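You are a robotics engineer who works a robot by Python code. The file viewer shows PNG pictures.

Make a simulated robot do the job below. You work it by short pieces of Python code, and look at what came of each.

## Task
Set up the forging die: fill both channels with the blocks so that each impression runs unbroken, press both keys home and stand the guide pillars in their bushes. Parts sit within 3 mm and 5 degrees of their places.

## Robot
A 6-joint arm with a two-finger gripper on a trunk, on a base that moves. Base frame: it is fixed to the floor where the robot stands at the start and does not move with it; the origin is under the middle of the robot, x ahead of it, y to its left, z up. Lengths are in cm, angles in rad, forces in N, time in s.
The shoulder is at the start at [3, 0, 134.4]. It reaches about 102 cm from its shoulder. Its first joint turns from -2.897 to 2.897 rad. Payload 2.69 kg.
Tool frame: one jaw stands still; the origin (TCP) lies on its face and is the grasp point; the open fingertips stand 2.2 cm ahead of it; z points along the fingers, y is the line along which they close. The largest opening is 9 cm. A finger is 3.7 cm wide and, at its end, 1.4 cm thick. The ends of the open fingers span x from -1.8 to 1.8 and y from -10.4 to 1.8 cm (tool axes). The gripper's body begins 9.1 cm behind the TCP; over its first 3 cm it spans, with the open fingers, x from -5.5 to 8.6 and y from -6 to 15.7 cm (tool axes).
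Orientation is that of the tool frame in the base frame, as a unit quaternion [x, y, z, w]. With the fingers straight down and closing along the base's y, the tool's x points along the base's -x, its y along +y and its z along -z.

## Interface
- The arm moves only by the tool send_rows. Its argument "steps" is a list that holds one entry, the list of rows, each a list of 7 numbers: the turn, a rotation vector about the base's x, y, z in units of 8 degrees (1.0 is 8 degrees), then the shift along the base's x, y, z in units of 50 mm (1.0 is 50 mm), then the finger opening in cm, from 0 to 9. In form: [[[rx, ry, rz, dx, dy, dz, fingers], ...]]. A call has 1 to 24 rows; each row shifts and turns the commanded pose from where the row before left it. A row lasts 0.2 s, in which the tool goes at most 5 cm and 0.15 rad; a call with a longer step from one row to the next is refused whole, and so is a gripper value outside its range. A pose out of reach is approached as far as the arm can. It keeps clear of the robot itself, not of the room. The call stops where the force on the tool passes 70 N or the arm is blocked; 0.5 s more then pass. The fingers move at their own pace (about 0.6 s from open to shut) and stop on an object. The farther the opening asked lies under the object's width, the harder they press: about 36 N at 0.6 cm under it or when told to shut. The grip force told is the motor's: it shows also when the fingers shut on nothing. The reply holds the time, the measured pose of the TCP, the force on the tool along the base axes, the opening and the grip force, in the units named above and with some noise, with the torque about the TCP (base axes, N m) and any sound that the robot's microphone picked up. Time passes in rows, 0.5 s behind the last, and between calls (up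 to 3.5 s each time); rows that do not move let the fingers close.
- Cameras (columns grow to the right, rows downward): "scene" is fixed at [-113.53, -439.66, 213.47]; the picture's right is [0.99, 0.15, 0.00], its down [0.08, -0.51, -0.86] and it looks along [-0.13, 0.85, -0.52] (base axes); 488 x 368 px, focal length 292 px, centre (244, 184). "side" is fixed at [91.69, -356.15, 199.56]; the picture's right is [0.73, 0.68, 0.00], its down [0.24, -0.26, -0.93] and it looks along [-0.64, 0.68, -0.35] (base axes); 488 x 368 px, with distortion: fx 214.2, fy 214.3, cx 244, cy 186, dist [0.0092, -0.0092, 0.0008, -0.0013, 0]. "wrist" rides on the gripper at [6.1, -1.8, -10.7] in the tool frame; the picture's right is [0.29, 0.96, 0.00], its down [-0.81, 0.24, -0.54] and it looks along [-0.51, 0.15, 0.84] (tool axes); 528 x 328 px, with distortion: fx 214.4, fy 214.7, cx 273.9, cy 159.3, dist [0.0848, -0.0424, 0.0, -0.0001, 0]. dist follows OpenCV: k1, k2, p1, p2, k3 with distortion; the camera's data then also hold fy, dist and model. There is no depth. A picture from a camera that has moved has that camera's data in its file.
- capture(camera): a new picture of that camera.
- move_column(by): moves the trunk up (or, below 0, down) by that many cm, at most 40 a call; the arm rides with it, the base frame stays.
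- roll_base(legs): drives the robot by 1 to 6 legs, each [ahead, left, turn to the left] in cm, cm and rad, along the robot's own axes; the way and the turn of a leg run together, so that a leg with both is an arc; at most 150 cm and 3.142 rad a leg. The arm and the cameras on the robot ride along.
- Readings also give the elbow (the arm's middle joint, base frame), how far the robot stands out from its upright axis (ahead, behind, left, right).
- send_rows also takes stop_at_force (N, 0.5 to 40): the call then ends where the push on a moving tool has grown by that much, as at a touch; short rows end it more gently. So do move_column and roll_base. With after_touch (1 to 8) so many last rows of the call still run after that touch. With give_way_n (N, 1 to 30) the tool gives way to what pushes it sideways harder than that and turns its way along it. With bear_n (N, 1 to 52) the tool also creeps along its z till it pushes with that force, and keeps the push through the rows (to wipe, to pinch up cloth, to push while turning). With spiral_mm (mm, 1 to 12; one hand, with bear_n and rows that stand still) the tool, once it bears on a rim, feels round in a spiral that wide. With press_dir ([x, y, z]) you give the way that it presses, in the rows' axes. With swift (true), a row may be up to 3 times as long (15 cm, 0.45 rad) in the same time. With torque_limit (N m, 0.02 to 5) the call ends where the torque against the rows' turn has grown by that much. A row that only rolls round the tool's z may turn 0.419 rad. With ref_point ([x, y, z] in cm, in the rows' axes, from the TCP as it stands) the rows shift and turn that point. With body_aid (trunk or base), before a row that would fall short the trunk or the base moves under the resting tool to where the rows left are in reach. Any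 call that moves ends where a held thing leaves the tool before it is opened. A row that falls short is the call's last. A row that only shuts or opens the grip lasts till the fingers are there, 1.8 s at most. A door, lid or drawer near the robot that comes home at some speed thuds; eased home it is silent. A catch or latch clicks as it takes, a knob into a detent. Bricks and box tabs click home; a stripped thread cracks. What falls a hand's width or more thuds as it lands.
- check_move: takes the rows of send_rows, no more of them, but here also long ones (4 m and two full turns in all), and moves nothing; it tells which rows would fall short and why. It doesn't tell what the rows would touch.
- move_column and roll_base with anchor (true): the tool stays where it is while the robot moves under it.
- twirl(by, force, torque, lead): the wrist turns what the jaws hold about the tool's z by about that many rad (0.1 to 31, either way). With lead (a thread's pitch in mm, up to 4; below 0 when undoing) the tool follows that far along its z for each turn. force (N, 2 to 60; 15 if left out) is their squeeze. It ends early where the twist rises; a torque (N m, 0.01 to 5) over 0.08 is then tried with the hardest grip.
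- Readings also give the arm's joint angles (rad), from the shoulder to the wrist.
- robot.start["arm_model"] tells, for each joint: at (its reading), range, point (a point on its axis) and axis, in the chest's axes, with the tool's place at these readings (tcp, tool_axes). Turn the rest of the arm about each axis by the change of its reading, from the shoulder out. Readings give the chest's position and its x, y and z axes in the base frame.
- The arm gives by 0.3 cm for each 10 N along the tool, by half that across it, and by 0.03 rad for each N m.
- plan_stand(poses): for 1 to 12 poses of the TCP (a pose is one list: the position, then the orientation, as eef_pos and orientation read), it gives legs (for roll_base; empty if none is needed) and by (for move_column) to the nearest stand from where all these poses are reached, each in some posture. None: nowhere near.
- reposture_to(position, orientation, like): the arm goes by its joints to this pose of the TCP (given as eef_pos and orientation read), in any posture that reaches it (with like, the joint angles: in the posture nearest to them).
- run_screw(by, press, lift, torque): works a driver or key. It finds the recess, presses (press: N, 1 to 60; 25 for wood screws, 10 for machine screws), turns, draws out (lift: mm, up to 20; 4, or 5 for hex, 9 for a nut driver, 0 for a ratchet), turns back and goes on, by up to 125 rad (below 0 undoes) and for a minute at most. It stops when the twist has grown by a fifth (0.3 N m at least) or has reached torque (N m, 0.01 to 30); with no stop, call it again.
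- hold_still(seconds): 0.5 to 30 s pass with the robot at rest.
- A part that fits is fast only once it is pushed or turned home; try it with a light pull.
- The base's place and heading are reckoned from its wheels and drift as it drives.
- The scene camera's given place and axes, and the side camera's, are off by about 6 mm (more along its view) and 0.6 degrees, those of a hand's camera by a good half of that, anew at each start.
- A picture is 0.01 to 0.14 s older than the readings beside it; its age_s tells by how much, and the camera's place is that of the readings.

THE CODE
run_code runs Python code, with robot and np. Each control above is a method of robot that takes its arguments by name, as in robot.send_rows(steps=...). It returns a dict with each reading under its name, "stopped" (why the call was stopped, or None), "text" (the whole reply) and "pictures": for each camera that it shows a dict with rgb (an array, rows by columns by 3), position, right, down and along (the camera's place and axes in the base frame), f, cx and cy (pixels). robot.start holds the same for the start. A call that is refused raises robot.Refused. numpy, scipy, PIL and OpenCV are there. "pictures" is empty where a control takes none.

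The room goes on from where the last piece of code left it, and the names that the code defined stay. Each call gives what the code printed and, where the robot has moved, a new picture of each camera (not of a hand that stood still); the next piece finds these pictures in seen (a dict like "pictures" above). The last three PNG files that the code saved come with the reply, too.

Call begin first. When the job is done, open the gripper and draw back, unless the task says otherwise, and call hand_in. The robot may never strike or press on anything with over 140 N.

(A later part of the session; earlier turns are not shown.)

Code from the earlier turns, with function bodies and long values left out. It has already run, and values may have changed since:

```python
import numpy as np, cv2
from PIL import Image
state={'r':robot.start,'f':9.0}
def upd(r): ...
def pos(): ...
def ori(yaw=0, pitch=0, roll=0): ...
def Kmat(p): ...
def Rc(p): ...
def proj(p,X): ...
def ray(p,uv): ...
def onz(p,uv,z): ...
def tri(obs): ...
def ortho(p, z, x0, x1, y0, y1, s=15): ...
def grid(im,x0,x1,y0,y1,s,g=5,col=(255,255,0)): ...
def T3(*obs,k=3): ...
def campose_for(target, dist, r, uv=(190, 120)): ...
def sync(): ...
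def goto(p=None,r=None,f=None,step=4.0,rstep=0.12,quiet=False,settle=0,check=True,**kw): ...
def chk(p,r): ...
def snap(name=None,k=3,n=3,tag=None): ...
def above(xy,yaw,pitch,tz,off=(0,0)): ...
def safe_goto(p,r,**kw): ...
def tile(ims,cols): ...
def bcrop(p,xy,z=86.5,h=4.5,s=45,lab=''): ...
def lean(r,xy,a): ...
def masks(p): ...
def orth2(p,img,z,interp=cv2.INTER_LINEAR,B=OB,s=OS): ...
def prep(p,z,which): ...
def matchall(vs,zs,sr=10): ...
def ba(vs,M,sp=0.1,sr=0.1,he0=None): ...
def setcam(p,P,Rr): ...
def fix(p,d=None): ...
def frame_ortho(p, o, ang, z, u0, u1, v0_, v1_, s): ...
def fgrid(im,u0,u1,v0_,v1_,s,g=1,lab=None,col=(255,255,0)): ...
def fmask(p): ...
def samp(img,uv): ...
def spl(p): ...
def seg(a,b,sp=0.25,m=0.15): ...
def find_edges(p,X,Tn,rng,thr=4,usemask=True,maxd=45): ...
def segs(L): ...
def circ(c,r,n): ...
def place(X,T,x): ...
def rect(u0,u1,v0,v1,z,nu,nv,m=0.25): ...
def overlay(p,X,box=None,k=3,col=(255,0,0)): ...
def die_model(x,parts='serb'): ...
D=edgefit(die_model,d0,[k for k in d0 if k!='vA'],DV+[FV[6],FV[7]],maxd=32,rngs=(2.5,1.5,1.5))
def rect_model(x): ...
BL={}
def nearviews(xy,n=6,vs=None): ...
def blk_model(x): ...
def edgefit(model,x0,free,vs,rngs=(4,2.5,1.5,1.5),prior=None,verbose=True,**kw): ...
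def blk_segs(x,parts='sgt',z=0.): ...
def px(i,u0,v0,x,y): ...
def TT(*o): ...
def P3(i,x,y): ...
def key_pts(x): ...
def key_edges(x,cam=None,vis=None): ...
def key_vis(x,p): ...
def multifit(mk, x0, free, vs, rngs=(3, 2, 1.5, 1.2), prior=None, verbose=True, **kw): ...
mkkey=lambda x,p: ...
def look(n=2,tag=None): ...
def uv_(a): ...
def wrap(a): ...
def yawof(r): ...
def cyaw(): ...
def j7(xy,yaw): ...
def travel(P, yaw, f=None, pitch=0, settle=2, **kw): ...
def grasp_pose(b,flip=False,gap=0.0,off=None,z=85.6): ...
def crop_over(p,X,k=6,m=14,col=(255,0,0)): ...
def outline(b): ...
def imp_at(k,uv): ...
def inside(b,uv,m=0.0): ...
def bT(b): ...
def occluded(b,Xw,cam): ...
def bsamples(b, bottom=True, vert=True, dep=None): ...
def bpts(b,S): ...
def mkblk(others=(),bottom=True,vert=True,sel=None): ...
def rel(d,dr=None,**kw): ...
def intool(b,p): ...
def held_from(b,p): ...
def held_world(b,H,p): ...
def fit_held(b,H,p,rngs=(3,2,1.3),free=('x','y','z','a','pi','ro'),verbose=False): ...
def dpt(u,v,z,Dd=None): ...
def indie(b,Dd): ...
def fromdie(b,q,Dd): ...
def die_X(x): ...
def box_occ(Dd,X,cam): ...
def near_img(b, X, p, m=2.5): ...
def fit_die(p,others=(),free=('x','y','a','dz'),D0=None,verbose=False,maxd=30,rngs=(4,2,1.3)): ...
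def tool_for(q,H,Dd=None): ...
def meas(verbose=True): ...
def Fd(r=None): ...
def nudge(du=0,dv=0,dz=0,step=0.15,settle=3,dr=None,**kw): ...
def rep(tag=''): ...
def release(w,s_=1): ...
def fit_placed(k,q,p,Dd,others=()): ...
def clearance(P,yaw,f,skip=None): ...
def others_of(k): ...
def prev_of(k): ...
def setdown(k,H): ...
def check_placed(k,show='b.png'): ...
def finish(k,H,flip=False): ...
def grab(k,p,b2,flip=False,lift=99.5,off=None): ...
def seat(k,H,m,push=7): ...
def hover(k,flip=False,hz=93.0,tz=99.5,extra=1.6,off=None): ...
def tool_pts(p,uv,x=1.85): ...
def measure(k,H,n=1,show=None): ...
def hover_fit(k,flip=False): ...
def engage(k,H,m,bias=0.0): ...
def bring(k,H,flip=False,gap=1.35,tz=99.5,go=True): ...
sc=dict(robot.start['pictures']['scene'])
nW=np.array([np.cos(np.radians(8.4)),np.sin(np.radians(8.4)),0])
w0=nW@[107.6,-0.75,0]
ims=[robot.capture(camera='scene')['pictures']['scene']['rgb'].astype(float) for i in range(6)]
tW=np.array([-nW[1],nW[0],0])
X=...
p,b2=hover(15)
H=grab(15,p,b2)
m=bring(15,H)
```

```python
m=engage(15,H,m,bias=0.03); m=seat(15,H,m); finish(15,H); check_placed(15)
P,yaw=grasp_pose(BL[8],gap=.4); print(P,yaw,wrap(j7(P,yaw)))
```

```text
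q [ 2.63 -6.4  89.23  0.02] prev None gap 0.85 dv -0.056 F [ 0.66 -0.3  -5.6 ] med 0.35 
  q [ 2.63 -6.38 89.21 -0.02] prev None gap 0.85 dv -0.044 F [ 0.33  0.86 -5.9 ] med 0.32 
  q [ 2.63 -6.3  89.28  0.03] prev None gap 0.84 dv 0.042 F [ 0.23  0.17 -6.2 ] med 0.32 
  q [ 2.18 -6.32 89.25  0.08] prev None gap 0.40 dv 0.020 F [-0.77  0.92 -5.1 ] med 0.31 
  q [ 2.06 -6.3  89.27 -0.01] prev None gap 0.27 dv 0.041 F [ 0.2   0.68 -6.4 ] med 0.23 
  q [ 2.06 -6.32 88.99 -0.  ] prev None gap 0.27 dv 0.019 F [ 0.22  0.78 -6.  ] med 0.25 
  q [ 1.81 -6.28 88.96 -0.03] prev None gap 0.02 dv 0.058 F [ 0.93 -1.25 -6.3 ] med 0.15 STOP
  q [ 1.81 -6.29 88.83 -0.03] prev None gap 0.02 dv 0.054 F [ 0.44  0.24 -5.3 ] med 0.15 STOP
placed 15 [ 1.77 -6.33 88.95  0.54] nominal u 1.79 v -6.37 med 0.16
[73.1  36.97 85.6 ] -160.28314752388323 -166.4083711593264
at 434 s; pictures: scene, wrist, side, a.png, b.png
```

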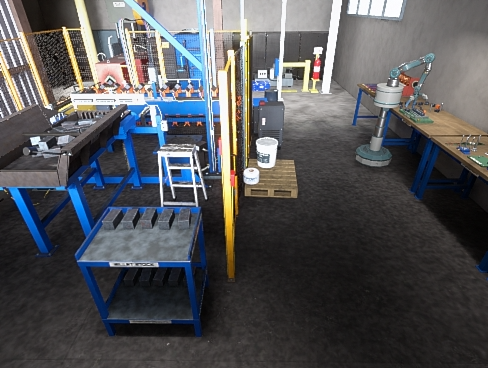

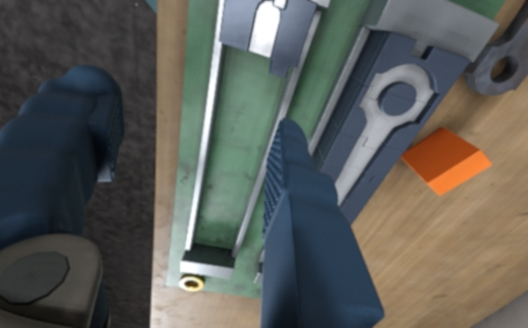

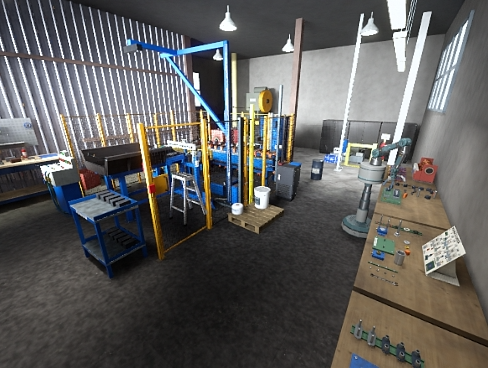

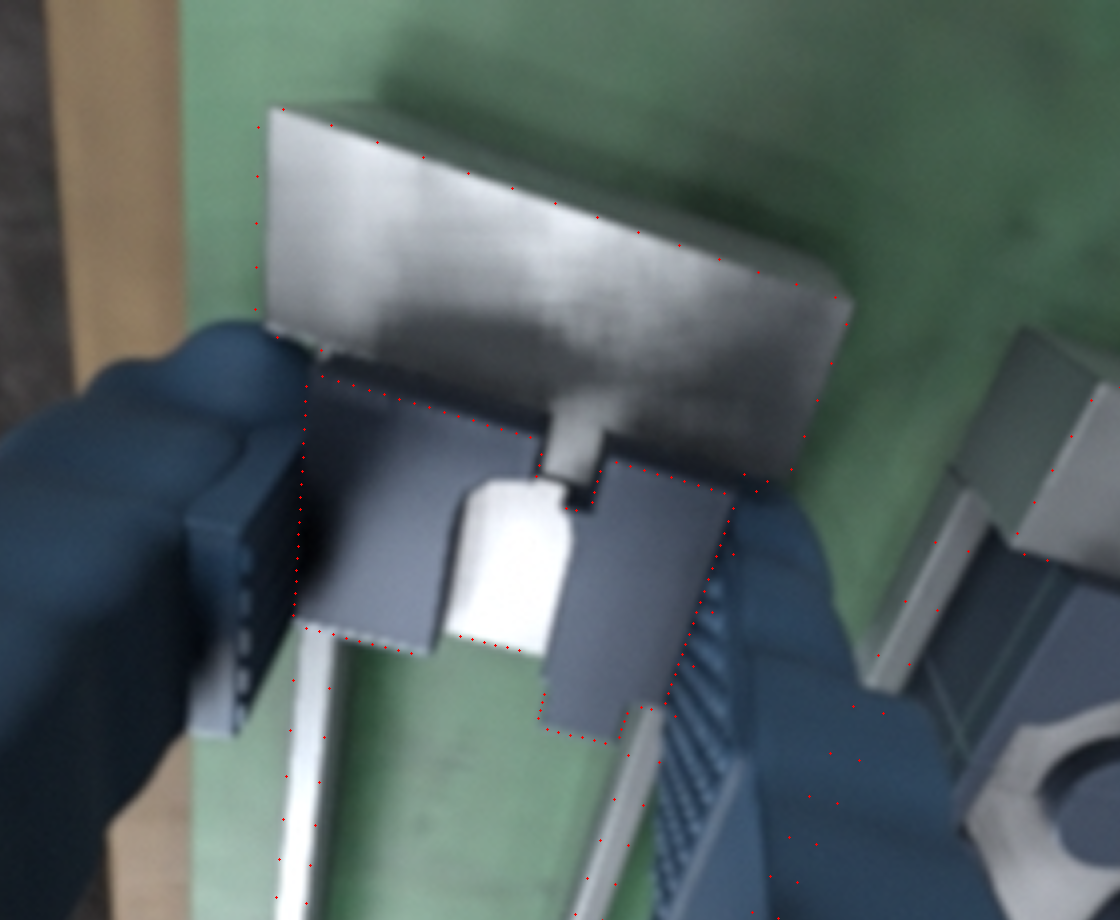

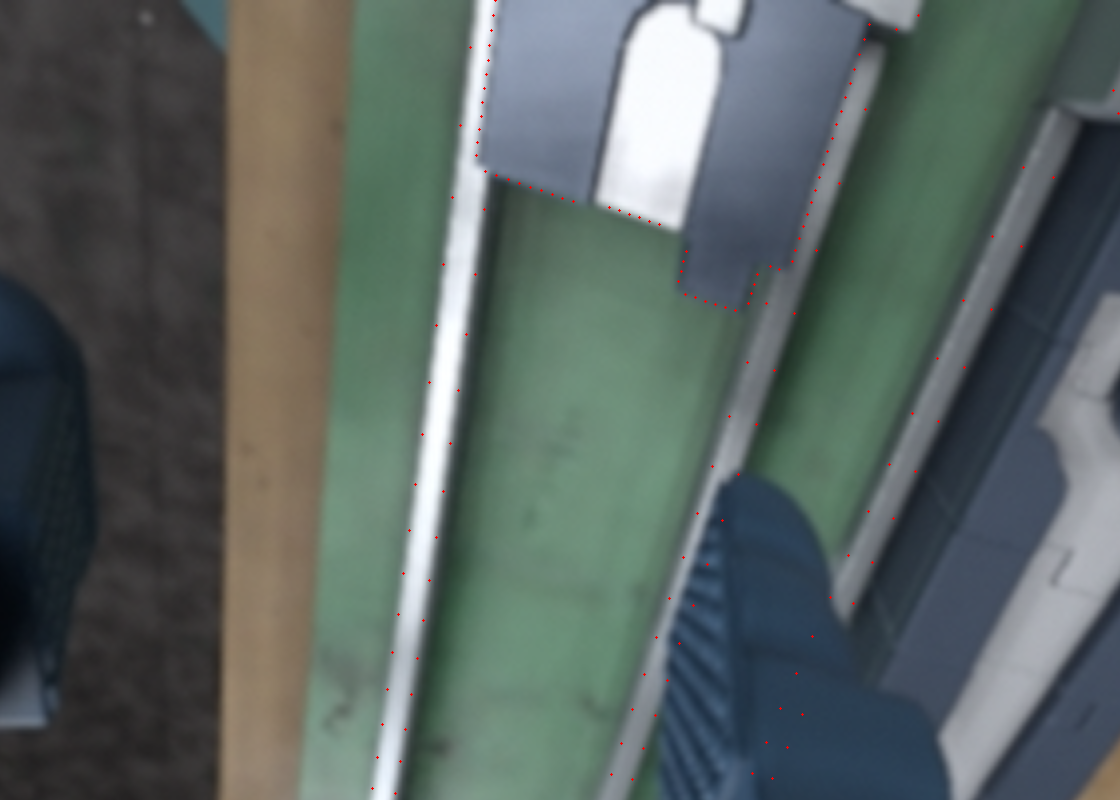

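```python
travel([50.5,-9,99.5],cyaw(),settle=0)
travel([66,15,99.5],60,f=6.8,settle=0)
travel([P[0],P[1],97],yaw-6); print(state['r']['joint angles'],[l for l in state['r']['text'].split('\n') if 'allow' in l])
for d in (0,-2,-4): print(d,chk(P+[0,0,7],ori(yaw+d))['text'])
```

```text
[-0.583, 1.056, 0.0, 1.534, -0.009, 0.557, -2.791] ["joints allow a turn about the tool's z of: [5.76, -0.175]"]
0 every row is in reach
-2 every row is in reach
-4 every row is in reach
at 444 s; pictures: scene, wrist, side
```

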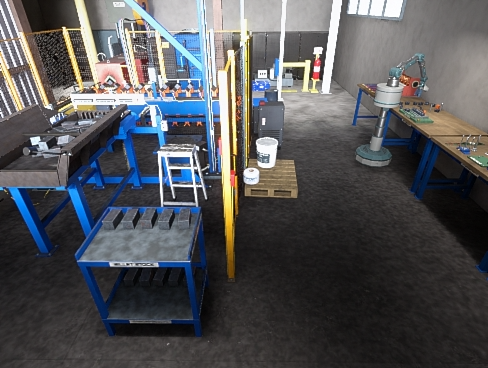

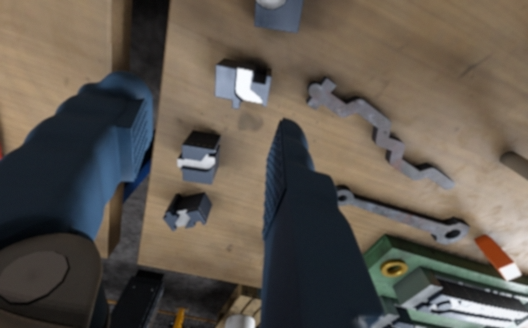

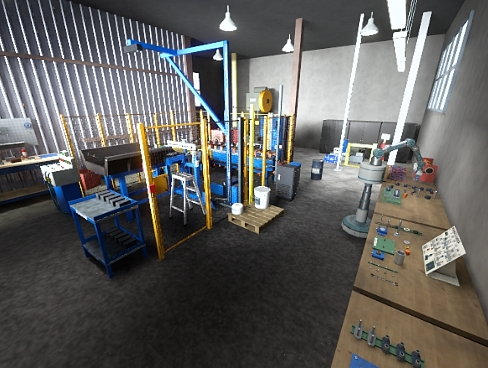

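```python
travel([P[0],P[1],93],yaw); p,b2=hover_fit(8); H=grab(8,p,b2)
travel([64,8,99.5],-20,settle=0)
m=bring(8,H); m=engage(8,H,m); m=seat(8,H,m); finish(8,H); check_placed(8,show=None)
p,b2=hover(14)
```

```text
hover fit [-0.09  0.01 -0.45] med 0.17 n 134
at depth [-0.04  0.23  0.06] -0.32644701073266447
width 5.14 grip 31.7 [0.5, -0.4, -0.3]
closed [ 0.57 -2.64 -0.32] [ 0.22  0.3  -0.29] med 0.19
F [-0.3, 1.1, -4.8] w 5.14
held [ 0.46 -2.65 -0.14] [ 0.11  0.3  -0.29] med 0.11 n 91
held [ 0.48 -2.67 -0.16] [0.24 0.1  0.08] med 0.14 n 95
  q [ 6.4  -6.46 93.68  0.07] prev [ 1.78 -6.34 88.95  0.56] gap 1.35 dv -0.149 F [ 0.26  0.37 -4.5 ] med 0.19 
  q [ 6.48 -6.34 90.74  0.04] prev [ 1.76 -6.33 88.95  0.62] gap 1.44 dv -0.036 F [ 0.   0.  -4.2] med 0.14 
  q [ 6.4  -6.28 89.04  0.09] prev [ 1.75 -6.3  88.95  0.21] gap 1.38 dv 0.010 F [ 0.17 -2.96 -3.9 ] med 0.14 
  q [ 6.01 -6.27 89.12  0.12] prev [ 1.79 -6.32 88.95  0.1 ] gap 0.95 dv 0.041 F [ 1.5  -4.26 -3.3 ] med 0.12 
  q [ 5.94 -6.28 89.13  0.1 ] prev [ 1.78 -6.31 88.95  0.14] gap 0.89 dv 0.026 F [ 1.11 -1.38 -4.1 ] med 0.15 STOP
  butted; try -0.08
  q [ 5.94 -6.28 89.11  0.07] prev [ 1.77 -6.31 88.95  0.19] gap 0.90 dv 0.021 F [ 0.11 -0.62 -4.2 ] med 0.13 
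  q [ 5.94 -6.41 89.04 -0.01] prev [ 1.77 -6.32 88.95 -0.27] gap 0.90 dv -0.079 F [-0.23  1.85 -4.7 ] med 0.10 
  q [ 5.51 -6.4  89.12  0.13] prev [ 1.79 -6.32 88.95 -0.43] gap 0.45 dv -0.056 F [ 0.72  2.12 -3.9 ] med 0.08 
  q [ 5.22 -6.38 89.06  0.03] prev [ 1.76 -6.3  88.95 -0.3 ] gap 0.19 dv -0.063 F [-0.12  1.23 -4.3 ] med 0.10 
  q [ 5.24 -6.38 89.04  0.07] prev [ 1.77 -6.31 88.95 -0.14] gap 0.19 dv -0.067 F [-0.66  1.01 -4.4 ] med 0.11 
  q [ 5.11 -6.35 89.02  0.09] prev [ 1.84 -6.31 88.95  0.44] gap -0.01 dv -0.062 F [ 1.32  0.01 -4.6 ] med 0.16 STOP
  q [ 5.11 -6.35 88.76  0.14] prev [ 1.81 -6.32 88.95  0.59] gap 0.04 dv -0.055 F [-0.45  0.37 -3.1 ] med 0.13 STOP
placed 8 [ 4.98 -6.38 88.95  0.57] nominal u 5.06 v -6.37 med 0.17
hover fit [-0.08  0.1   0.08] med 0.17 n 150 [(6.0, 'P2'), (7.0, 'P1'), (8.4, 'wall')]
at 491 s; pictures: scene, wrist, side, held.png, a.png, hover.png
```

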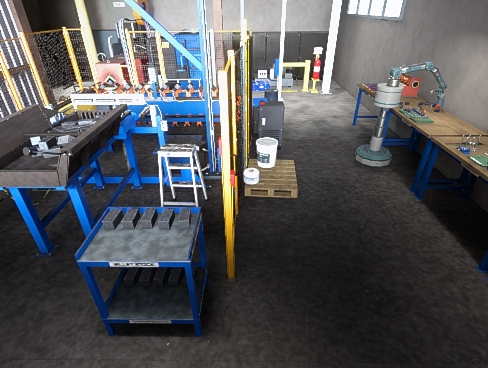

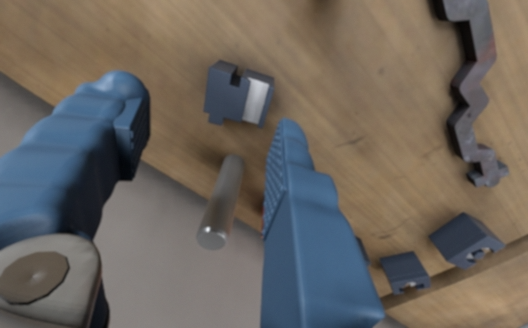

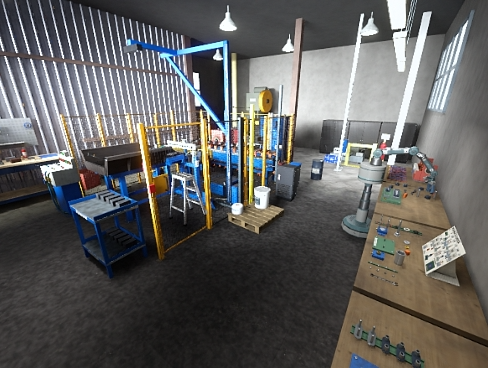

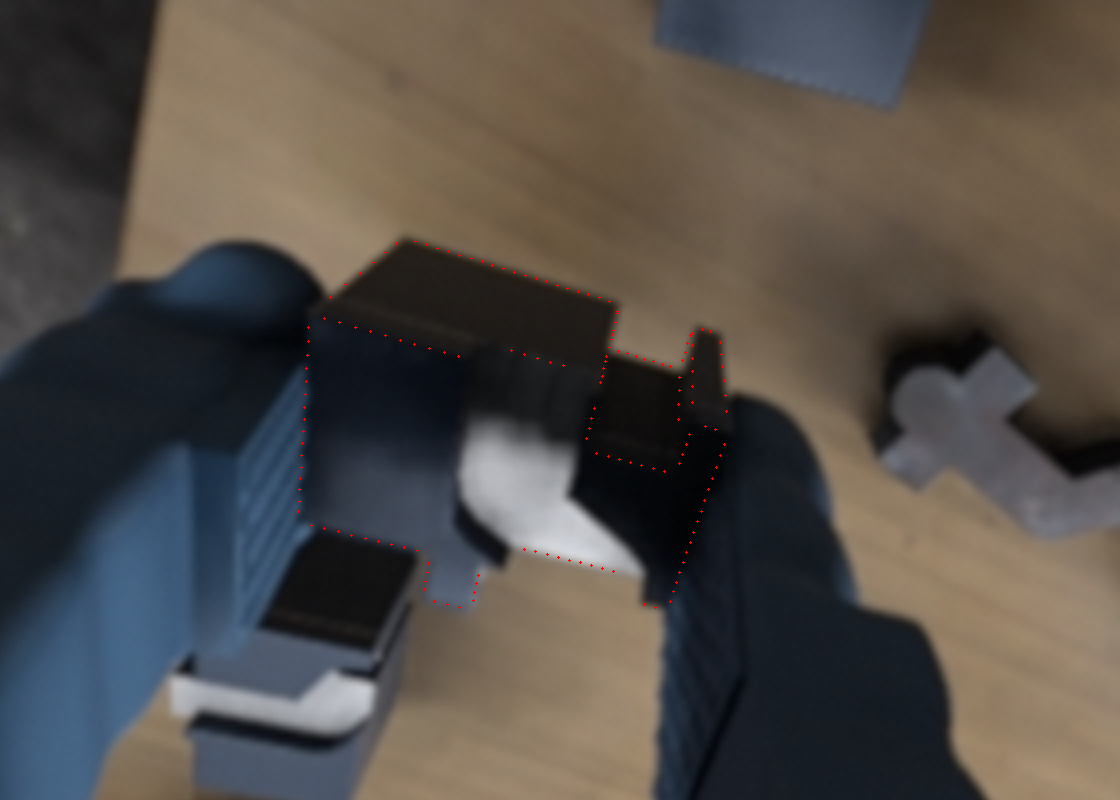

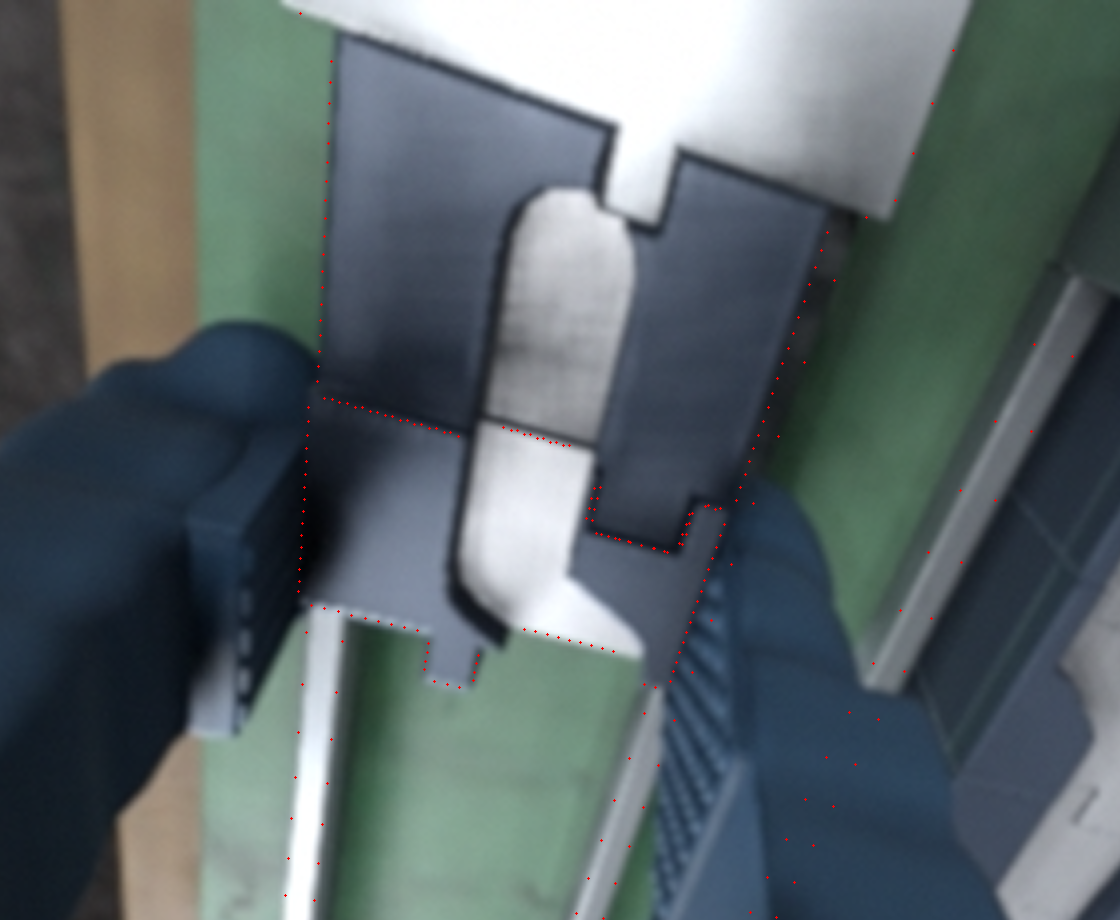

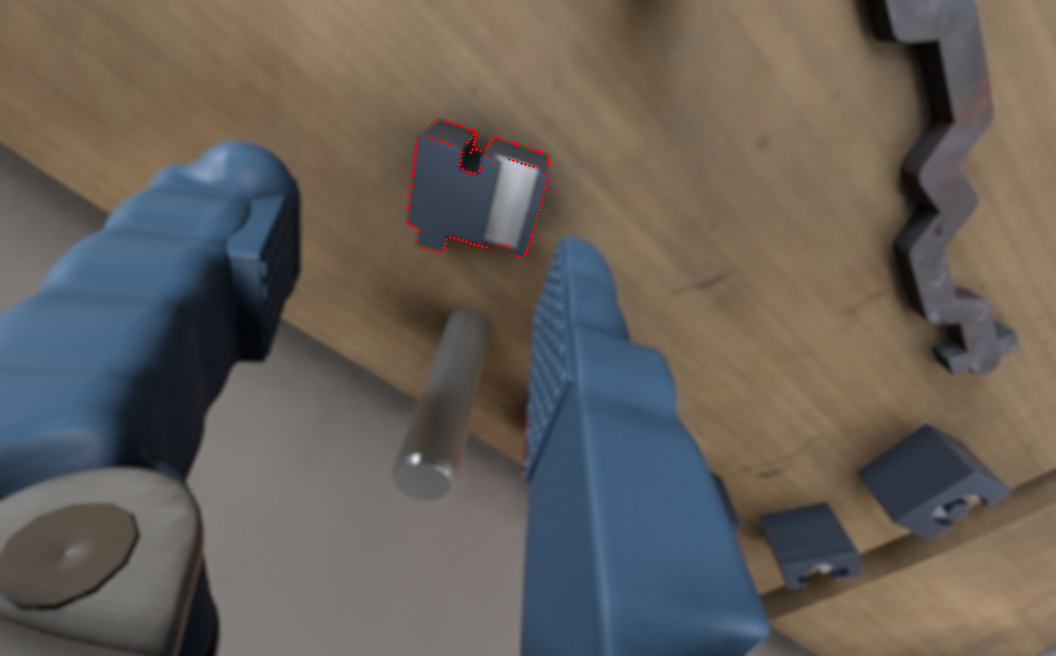

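```python
VB=0.02
H=grab(14,p,b2); m=bring(14,H); m=engage(14,H,m); m=seat(14,H,m); finish(14,H); check_placed(14,show=None)
travel([52,-10,99],cyaw(),settle=0); travel([58,12,99],-20,settle=0)
p,b2=hover(4,tz=99)
print(state['r']['joint angles'])
```

```text
at depth [ 0.2  -0.2  -0.13] -0.19687646651129853
width 5.2 grip 32.6 [-0.1, -0.2, 0.4]
closed [ 0.22 -2.64 -0.31] [ 0.07 -0.11 -0.08] med 0.20
F [0.7, 0.1, -5.6] w 5.2
held [ 0.17 -2.66 -0.21] [-0.06 -0.11 -0.08] med 0.20 n 108
held [ 0.21 -2.66 -0.25] [ 0.08 -0.68  0.23] med 0.15 n 110
  q [ 9.17 -6.38 93.7   0.05] prev [ 4.79 -6.37 88.95  0.63] gap 1.03 dv -0.036 F [-0.17  0.23 -5.8 ] med 0.27 
  q [ 9.95 -6.2  90.61  0.07] prev [ 4.91 -6.39 88.95  0.48] gap 1.69 dv 0.163 F [ 0.15 -1.03 -5.3 ] med 0.13 
  q [ 9.83 -6.34 89.12  0.19] prev [ 4.88 -6.4  88.95  0.44] gap 1.60 dv 0.044 F [-0.26 -1.07 -5.7 ] med 0.14 
  q [ 9.26 -6.34 89.06  0.12] prev [ 4.91 -6.39 88.95  0.38] gap 1.01 dv 0.034 F [ 0.29  0.56 -6.4 ] med 0.16 
  q [ 9.21 -6.35 89.12  0.27] prev [ 4.96 -6.41 88.95  0.34] gap 0.90 dv 0.040 F [ 1.12  0.04 -5.7 ] med 0.12 STOP
  butted; try -0.08
  q [ 9.21 -6.35 89.1   0.15] prev [ 4.97 -6.4  88.95  0.3 ] gap 0.90 dv 0.036 F [ 1.36  0.31 -5.3 ] med 0.15 
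  q [ 9.24 -6.47 89.    0.11] prev [ 4.97 -6.39 88.95  0.23] gap 0.92 dv -0.089 F [ 0.02  1.51 -5.6 ] med 0.13 
  q [ 9.04 -6.45 89.07  0.1 ] prev [ 4.9  -6.38 88.95  0.27] gap 0.80 dv -0.083 F [ 0.77  0.39 -6.3 ] med 0.12 STOP
  butted; try 0.08
  q [ 9.17 -6.33 89.08  0.14] prev [ 4.98 -6.36 88.95  0.68] gap 0.84 dv 0.001 F [ 0.25 -1.75 -5.9 ] med 0.11 
  q [ 9.19 -6.33 89.07  0.13] prev [ 4.99 -6.36 88.95  0.68] gap 0.85 dv -0.001 F [ 0.33 -3.28 -5.7 ] med 0.13 
  q [ 8.65 -6.31 88.99  0.05] prev [ 4.97 -6.41 88.95  0.7 ] gap 0.33 dv 0.068 F [ 1.84 -4.01 -5.4 ] med 0.16 
  q [ 8.49 -6.31 88.94  0.08] prev [ 4.95 -6.4  88.95  0.84] gap 0.19 dv 0.061 F [ 1.4  -4.25 -4.4 ] med 0.12 
  q [ 8.51 -6.3  88.93  0.09] prev [ 4.97 -6.41 88.95  0.84] gap 0.19 dv 0.064 F [ 1.22 -4.73 -5.3 ] med 0.11 
  q [ 8.48 -6.33 89.01  0.04] prev [ 5.   -6.41 88.95  0.54] gap 0.13 dv 0.056 F [ 0.81 -1.33 -5.7 ] med 0.10 STOP
  q [ 8.47 -6.31 88.63  0.04] prev [ 5.06 -6.39 88.95  0.77] gap 0.06 dv 0.046 F [ 1.37 -3.74 -6.1 ] med 0.13 STOP
placed 14 [ 8.54 -6.32 88.95  0.69] nominal u 8.41 v -6.37 med 0.12
hover fit [ 0.08  0.11 -0.02] med 0.18 n 141 [(2.7, 7), (14.7, 2), (20.8, 9)]
[-0.942, 0.993, 0.0, 1.986, -0.003, 0.159, 0.152]
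at 539 s; pictures: scene, wrist, side, held.png, a.png, hover.png
```

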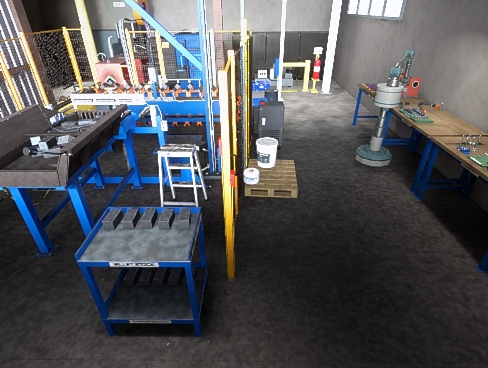

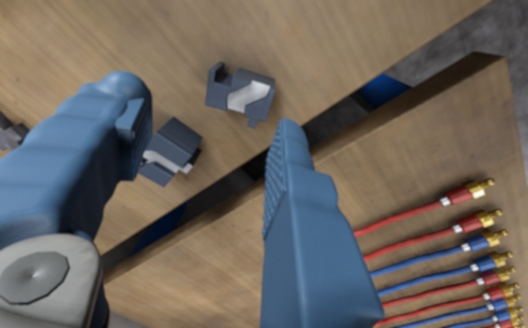

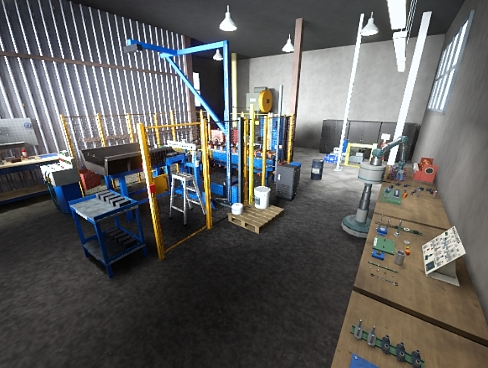

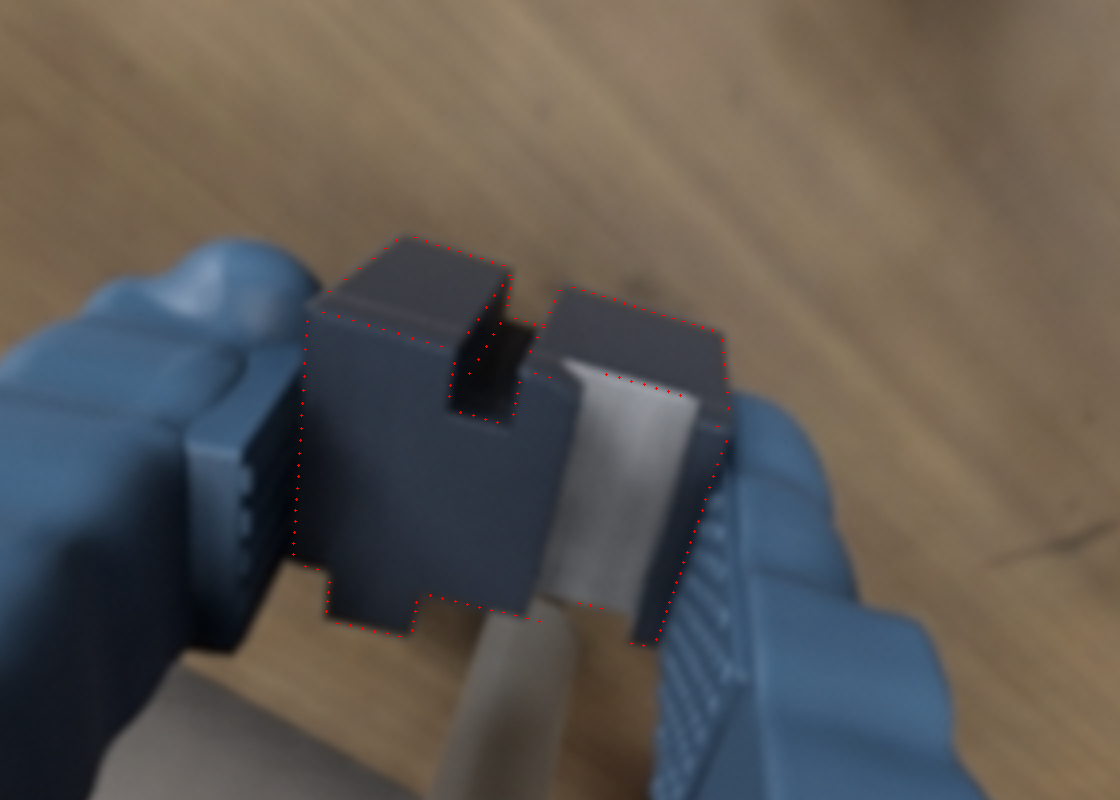

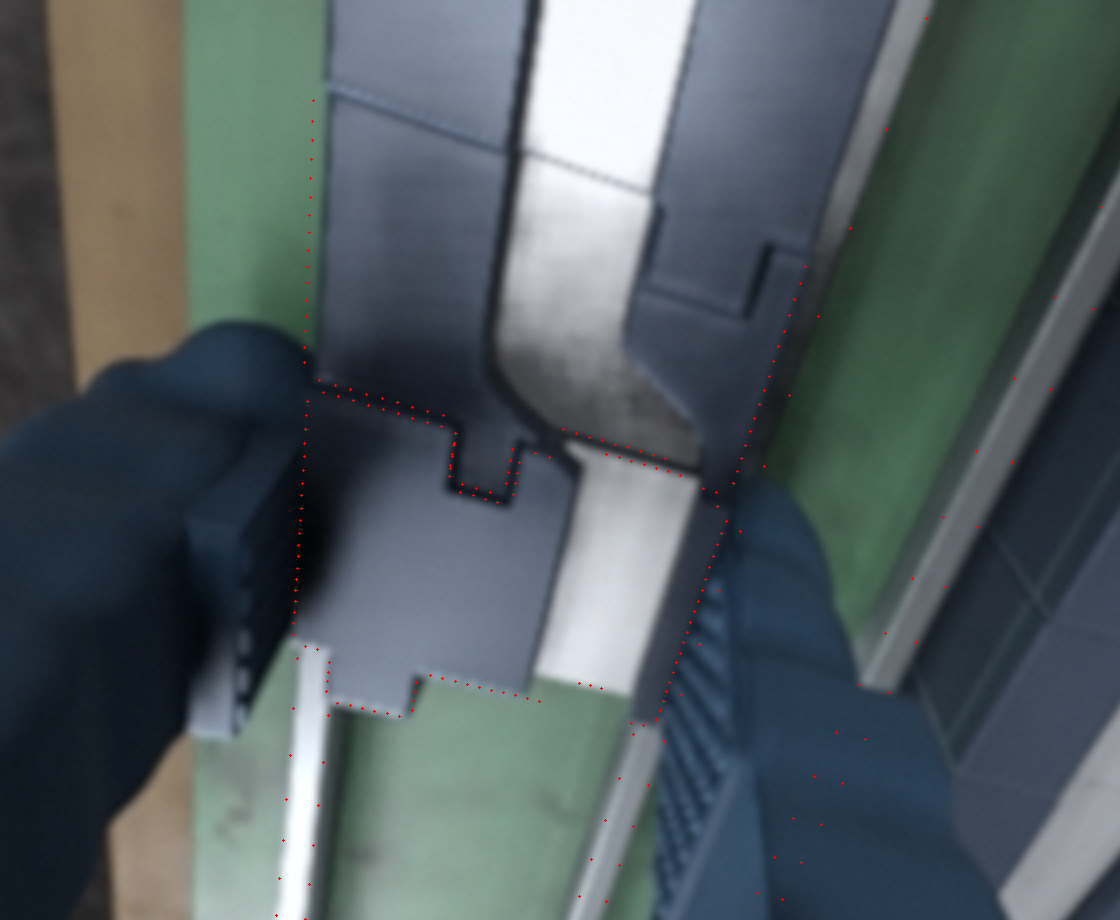

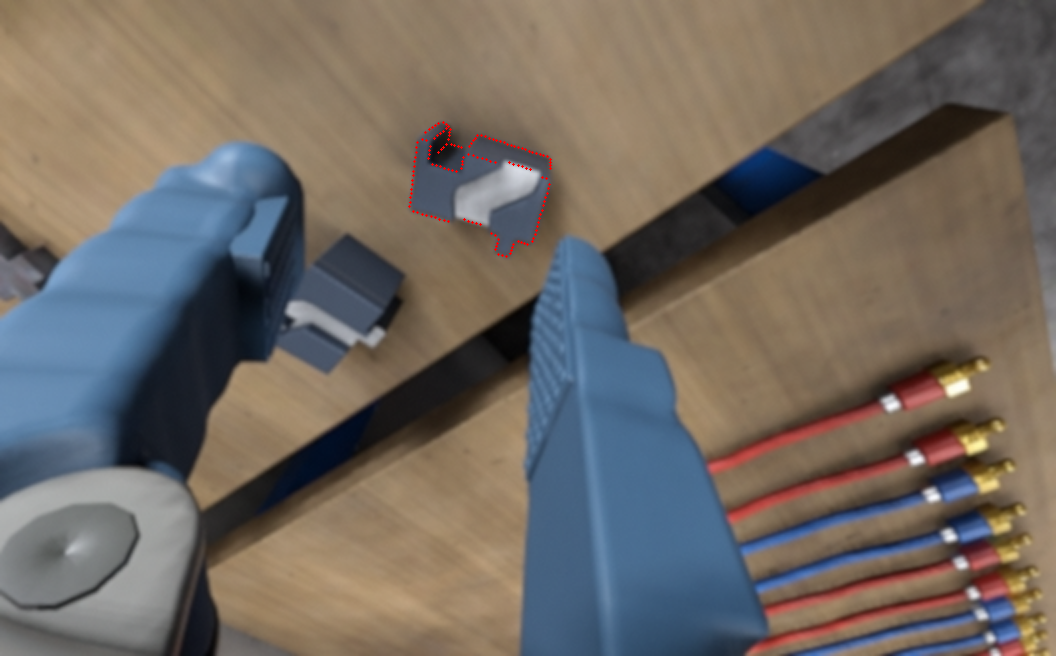

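```python
def seat(k,H,m,push=14):
    F=Fd(); dv=np.clip(F[1]*0.02,-.08,.08) if abs(F[1])>1.5 else 0
    nudge(-(m['gap']-0.25),dv,stop_at_force=10,settle=2); m=measure(k,H)
    F=Fd(); dv=np.clip(F[1]*0.02,-.08,.08) if abs(F[1])>1.5 else 0
    nudge(0,dv,min(0,89.0-m['q'][2]),step=.1,stop_at_force=8,settle=2); m=measure(k,H)
    for it in range(3):
        r=nudge(-max(0.35,m['gap']+0.3),0,step=.1,stop_at_force=push,settle=2); m=measure(k,H,show='a.png')
        if (r['stopped'] or Fd()[0]>8) and m['gap']<0.08: break
    return m
def setdown(k,H):
    if Fd()[0]>4: nudge(0.015*Fd()[0],0,0,settle=2)
    for it in range(4):
        r=nudge(0,0,-.2,step=.07,stop_at_force=9,settle=3)
        if r['stopped'] or Fd()[2]>-1.0: break
    return measure(k,H)
H=grab(4,p,b2,lift=99); travel([60,12,99],-20,settle=0); m=bring(4,H,tz=99); m=engage(4,H,m); m=seat(4,H,m); finish(4,H); check_placed(4)
```

```text
at depth [ 0.1  -0.01  0.05] 0.04587516983548312
width 5.2 grip 32.0 [-0.1, 0.3, -0.6]
closed [ 0.53 -2.65 -0.33] [ 0.2  -0.13 -0.02] med 0.18
F [0.0, 0.1, -4.7] w 5.2
held [ 0.48 -2.63 -0.25] [ 0.15 -0.13 -0.02] med 0.22 n 98
held [ 0.56 -2.62 -0.35] [ 0.06 -0.89 -0.65] med 0.14 n 98
  q [13.22 -6.1  93.75  0.24] prev [ 8.52 -6.32 88.95  0.76] gap 1.40 dv 0.176 F [ 0.36  0.35 -4.7 ] med 0.14 
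  q [13.08 -6.42 90.48 -0.33] prev [ 8.48 -6.32 88.95  1.18] gap 1.30 dv -0.146 F [-0.07  0.21 -4.8 ] med 0.20 
  q [13.14 -6.32 89.13 -0.24] prev [ 8.53 -6.33 88.95  0.72] gap 1.32 dv -0.017 F [ 0.58 -0.19 -3.9 ] med 0.30 
  q [12.85 -6.41 89.15 -0.1 ] prev [ 8.58 -6.32 88.95  0.58] gap 0.97 dv -0.116 F [-0.4   3.49 -2.9 ] med 0.28 
  q [12.79 -6.41 89.13 -0.24] prev [ 8.53 -6.31 88.95  0.67] gap 0.97 dv -0.118 F [-1.79  0.87 -4.3 ] med 0.40 
  q [12.75 -6.31 89.11 -0.23] prev [ 8.48 -6.31 88.95  0.72] gap 0.98 dv -0.033 F [ 0.36  1.06 -3.9 ] med 0.26 
  q [12.3  -6.29 89.2  -0.23] prev [ 8.77 -6.28 88.95  0.04] gap 0.24 dv -0.004 F [-0.6  -1.33 -3.6 ] med 0.10 
  q [12.44 -6.3  89.14 -0.29] prev [ 8.54 -6.28 88.95  0.07] gap 0.60 dv -0.013 F [-0.31 -0.76 -4.6 ] med 0.16 
  q [12.32 -6.33 89.03 -0.22] prev [ 8.58 -6.31 88.95  0.13] gap 0.44 dv -0.016 F [ 0.78  0.49 -4.4 ] med 0.12 
  q [11.68 -6.29 89.03 -0.18] prev [ 8.39 -6.29 88.95  0.3 ] gap -0.00 dv -0.011 F [-0.1 -1.4 -3.2] med 0.16 
  q [11.56 -6.29 89.01  0.34] prev [ 8.65 -6.31 88.95  0.72] gap -0.39 dv -0.023 F [11.44 -7.44 -2.6 ] med 0.12 
  q [11.52 -6.27 88.99  0.28] prev [ 8.59 -6.29 88.95  0.69] gap -0.37 dv -0.025 F [ 7.81 -6.71 -0.7 ] med 0.13 
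placed 4 [11.54 -6.32 88.95  0.78] nominal u 11.70 v -6.37 med 0.13
at 574 s; pictures: scene, wrist, side, held.png, a.png, b.png
```

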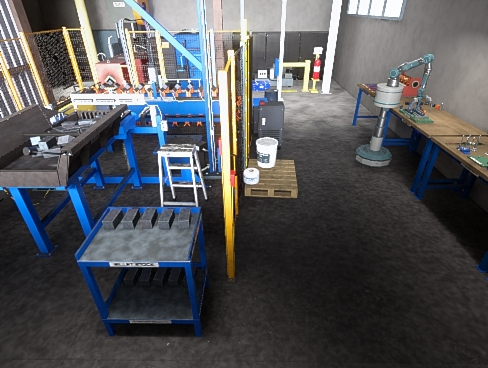

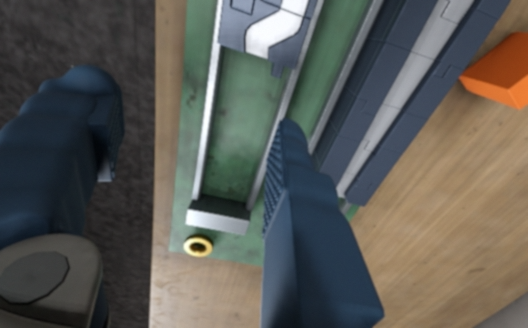

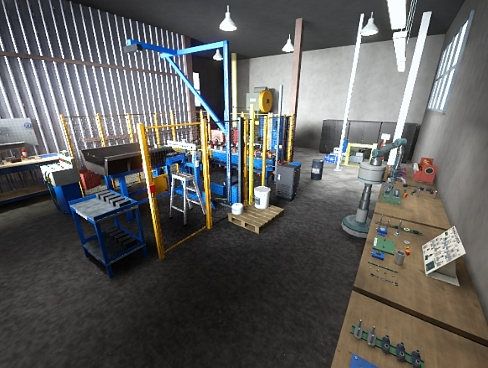

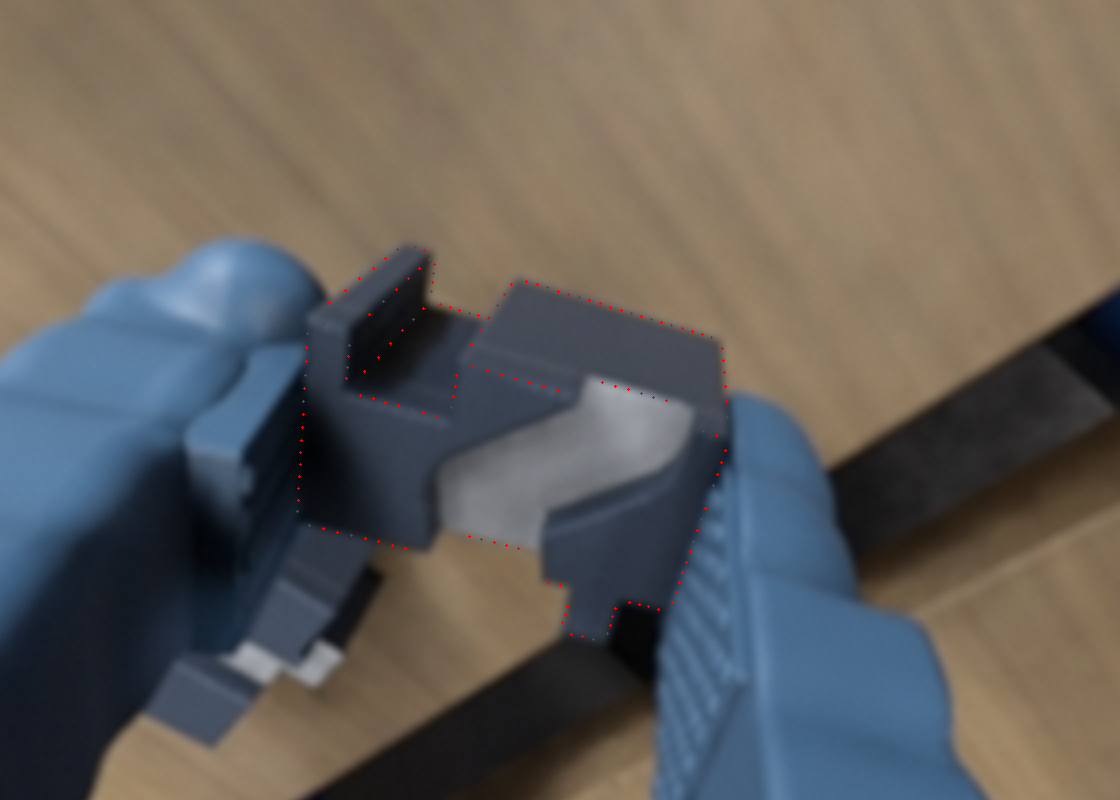

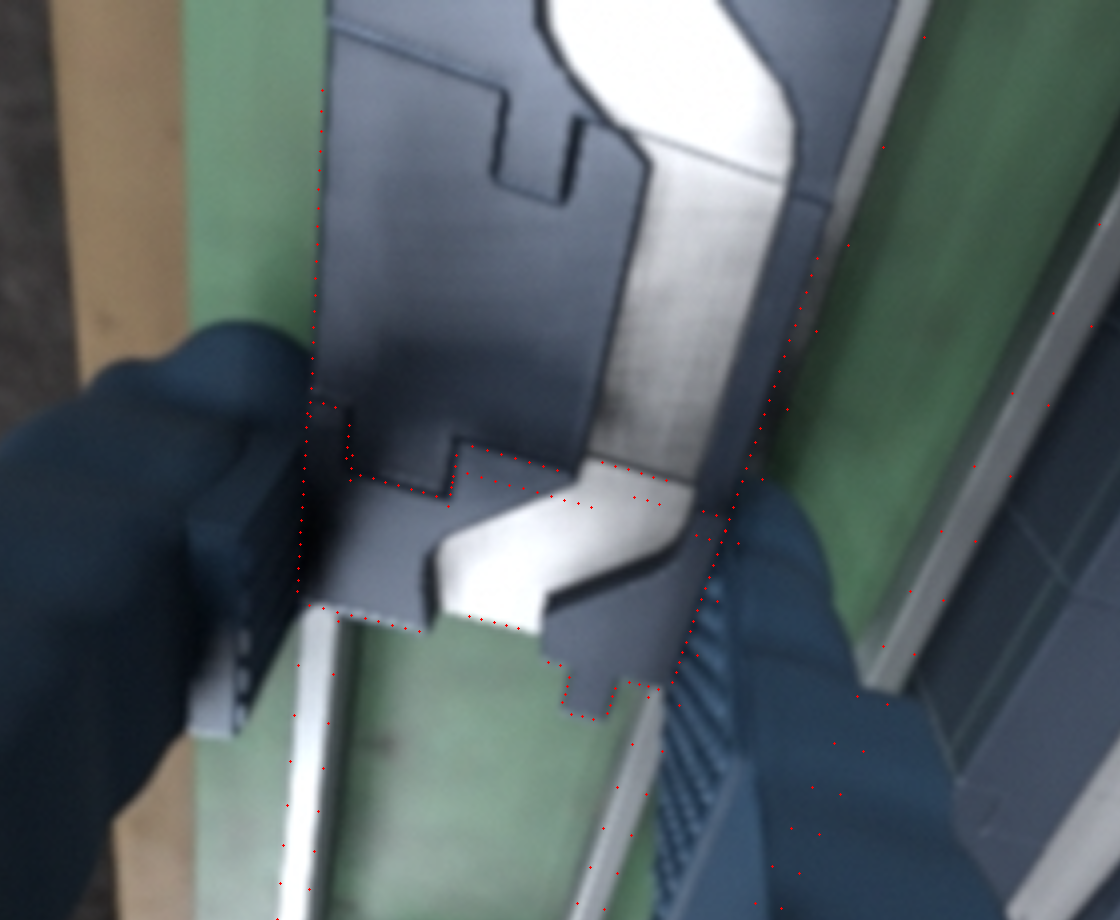

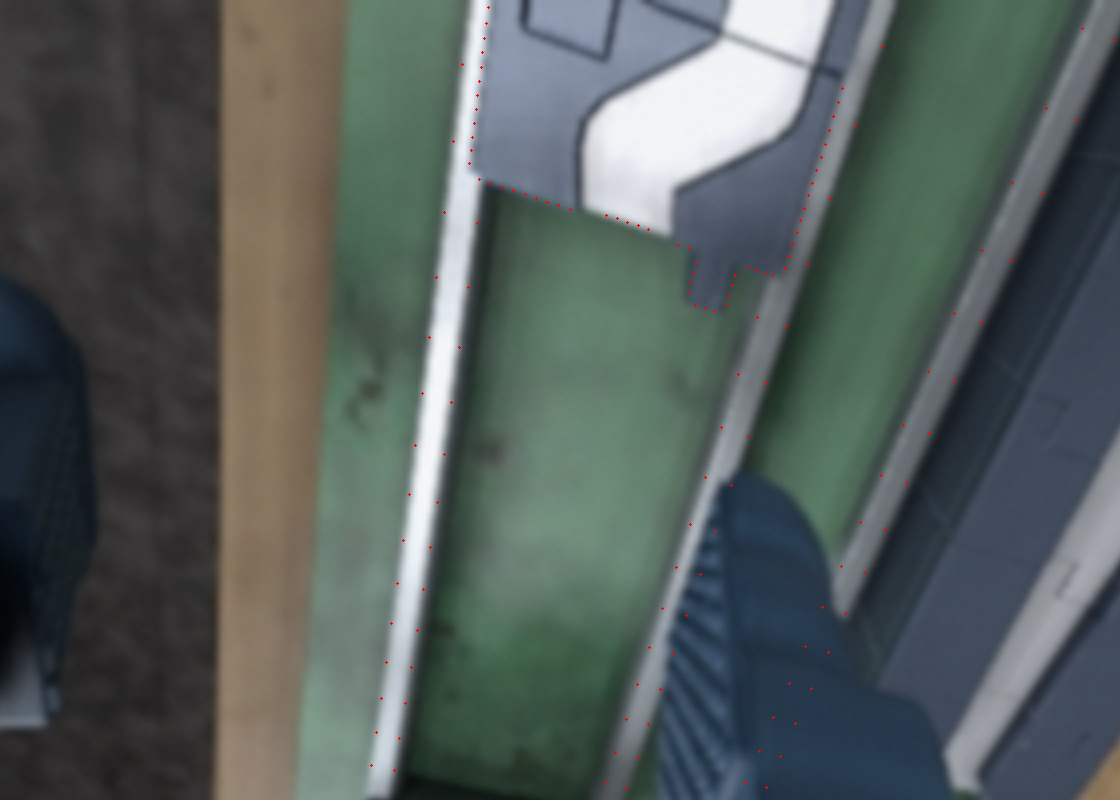

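```python
sc0=dict(robot.start['pictures']['scene'])
sh=np.array([22.6,3.9,134.4]); obs=np.array([590,232])/7+[310,40]-.43; dlt=obs-proj(sc0,sh); print(dlt)
for z in (88,90,92,94,96):
    X,_=circ((19.6,3.8,z),18,72); uv=(proj(sc0,X)+dlt-[310,40]+.43)*7; print(z,uv[:,0].min().round(),uv[:,0].max().round(),uv[:,1].max().round())
P,yaw=grasp_pose(BL[11],gap=.4); print(P,yaw)
travel([52,-12,100],cyaw(),settle=0); travel([70,8,100],30)
for d in (0,2,3,4,5): print(d,chk(P-d*np.array([.92,.38,0]),ori(yaw))['text'][:110])
```

```text
[ 2.28 -2.43]
88 424.0 611.0 494.0
90 426.0 614.0 484.0
92 428.0 617.0 474.0
94 430.0 619.0 464.0
96 432.0 622.0 454.0
[92.41 33.2  85.6 ] 108.8517539084763
0 would fall short: row 1 (row 1: the arm is stretched; short by 1.8 cm and 0.07 rad; the last pose is in reach 
2 every row is in reach
3 every row is in reach
4 every row is in reach
5 every row is in reach
at 580 s; pictures: scene, wrist, side
```

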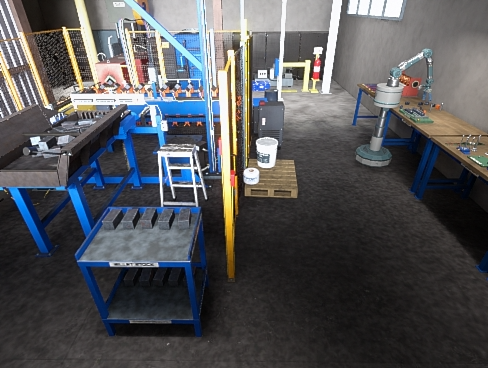

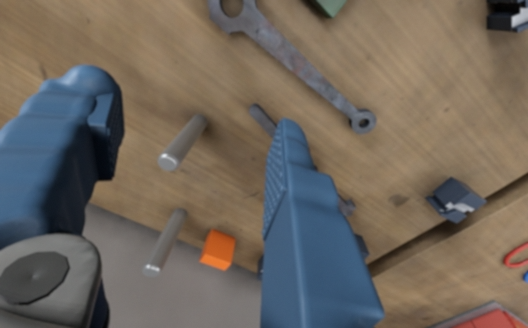

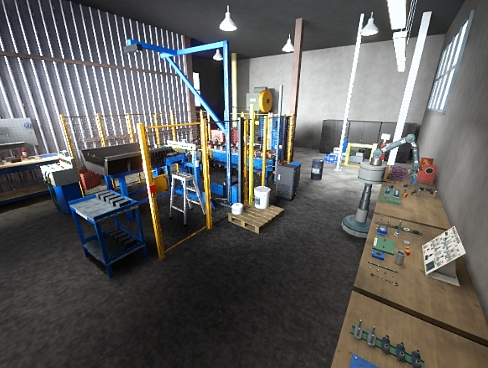

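```python
before=pos()
r=upd(robot.roll_base(legs=[[4.2,1.5,0.0]],stop_at_force=8)); print(r['text']); sync()
state['cr']=ori(cyaw())
travel(dpt(14,0,101)+[5,0,0],D['a'],f=9)
ps=[look()]
travel(dpt(27,0,99)+[3,0,0],D['a']); ps.append(look())
for p in ps:
    Dd=fit_die(p,rngs=(7,4,2,1.3),verbose=True,maxd=40)
Image.fromarray(overlay(p,Dd['_X'],None,3)).save('a.png')
print(D['x'],D['y'],D['a'])
```

```text
time: 581.8
eef_pos: [74.24, 9.37, 100.03]
orientation: [-0.257, 0.966, 0.0, 0.002]
ft_force: [0.0, 0.3, 0.8]
wrist_torque: [0.01, 0.04, -0.02]
width: 8.0
grip_force: 0.1
joint angles: [-0.089, 0.836, 0.0, 2.009, 0.0, 0.29, -0.433]
elbow: [58.78, 8.43, 158.73]
trunk travel left (down, up): [-41.3, 12.7]
robot x, y, heading: [23.28, 5.43, -0.003]
stands out: [57.1, 27.0, 27.0, 27.0]
chest position: [23.88, 5.24, 134.37]
chest axes: [[1.0, -0.0022, -0.0029], [0.0022, 1.0, -0.0001], [0.0029, 0.0001, 1.0]]
{'x': 52.91, 'y': -3.51, 'a': -81.64, 'dz': 0.02, '_med': 0.19, '_n': 172}
{'x': 52.74, 'y': -3.53, 'a': -81.54, 'dz': 0.08, '_med': 0.15, '_n': 132}
52.975478093832656 -3.6102982420867815 -81.62980882709238
at 588 s; pictures: scene, wrist, side, a.png
```

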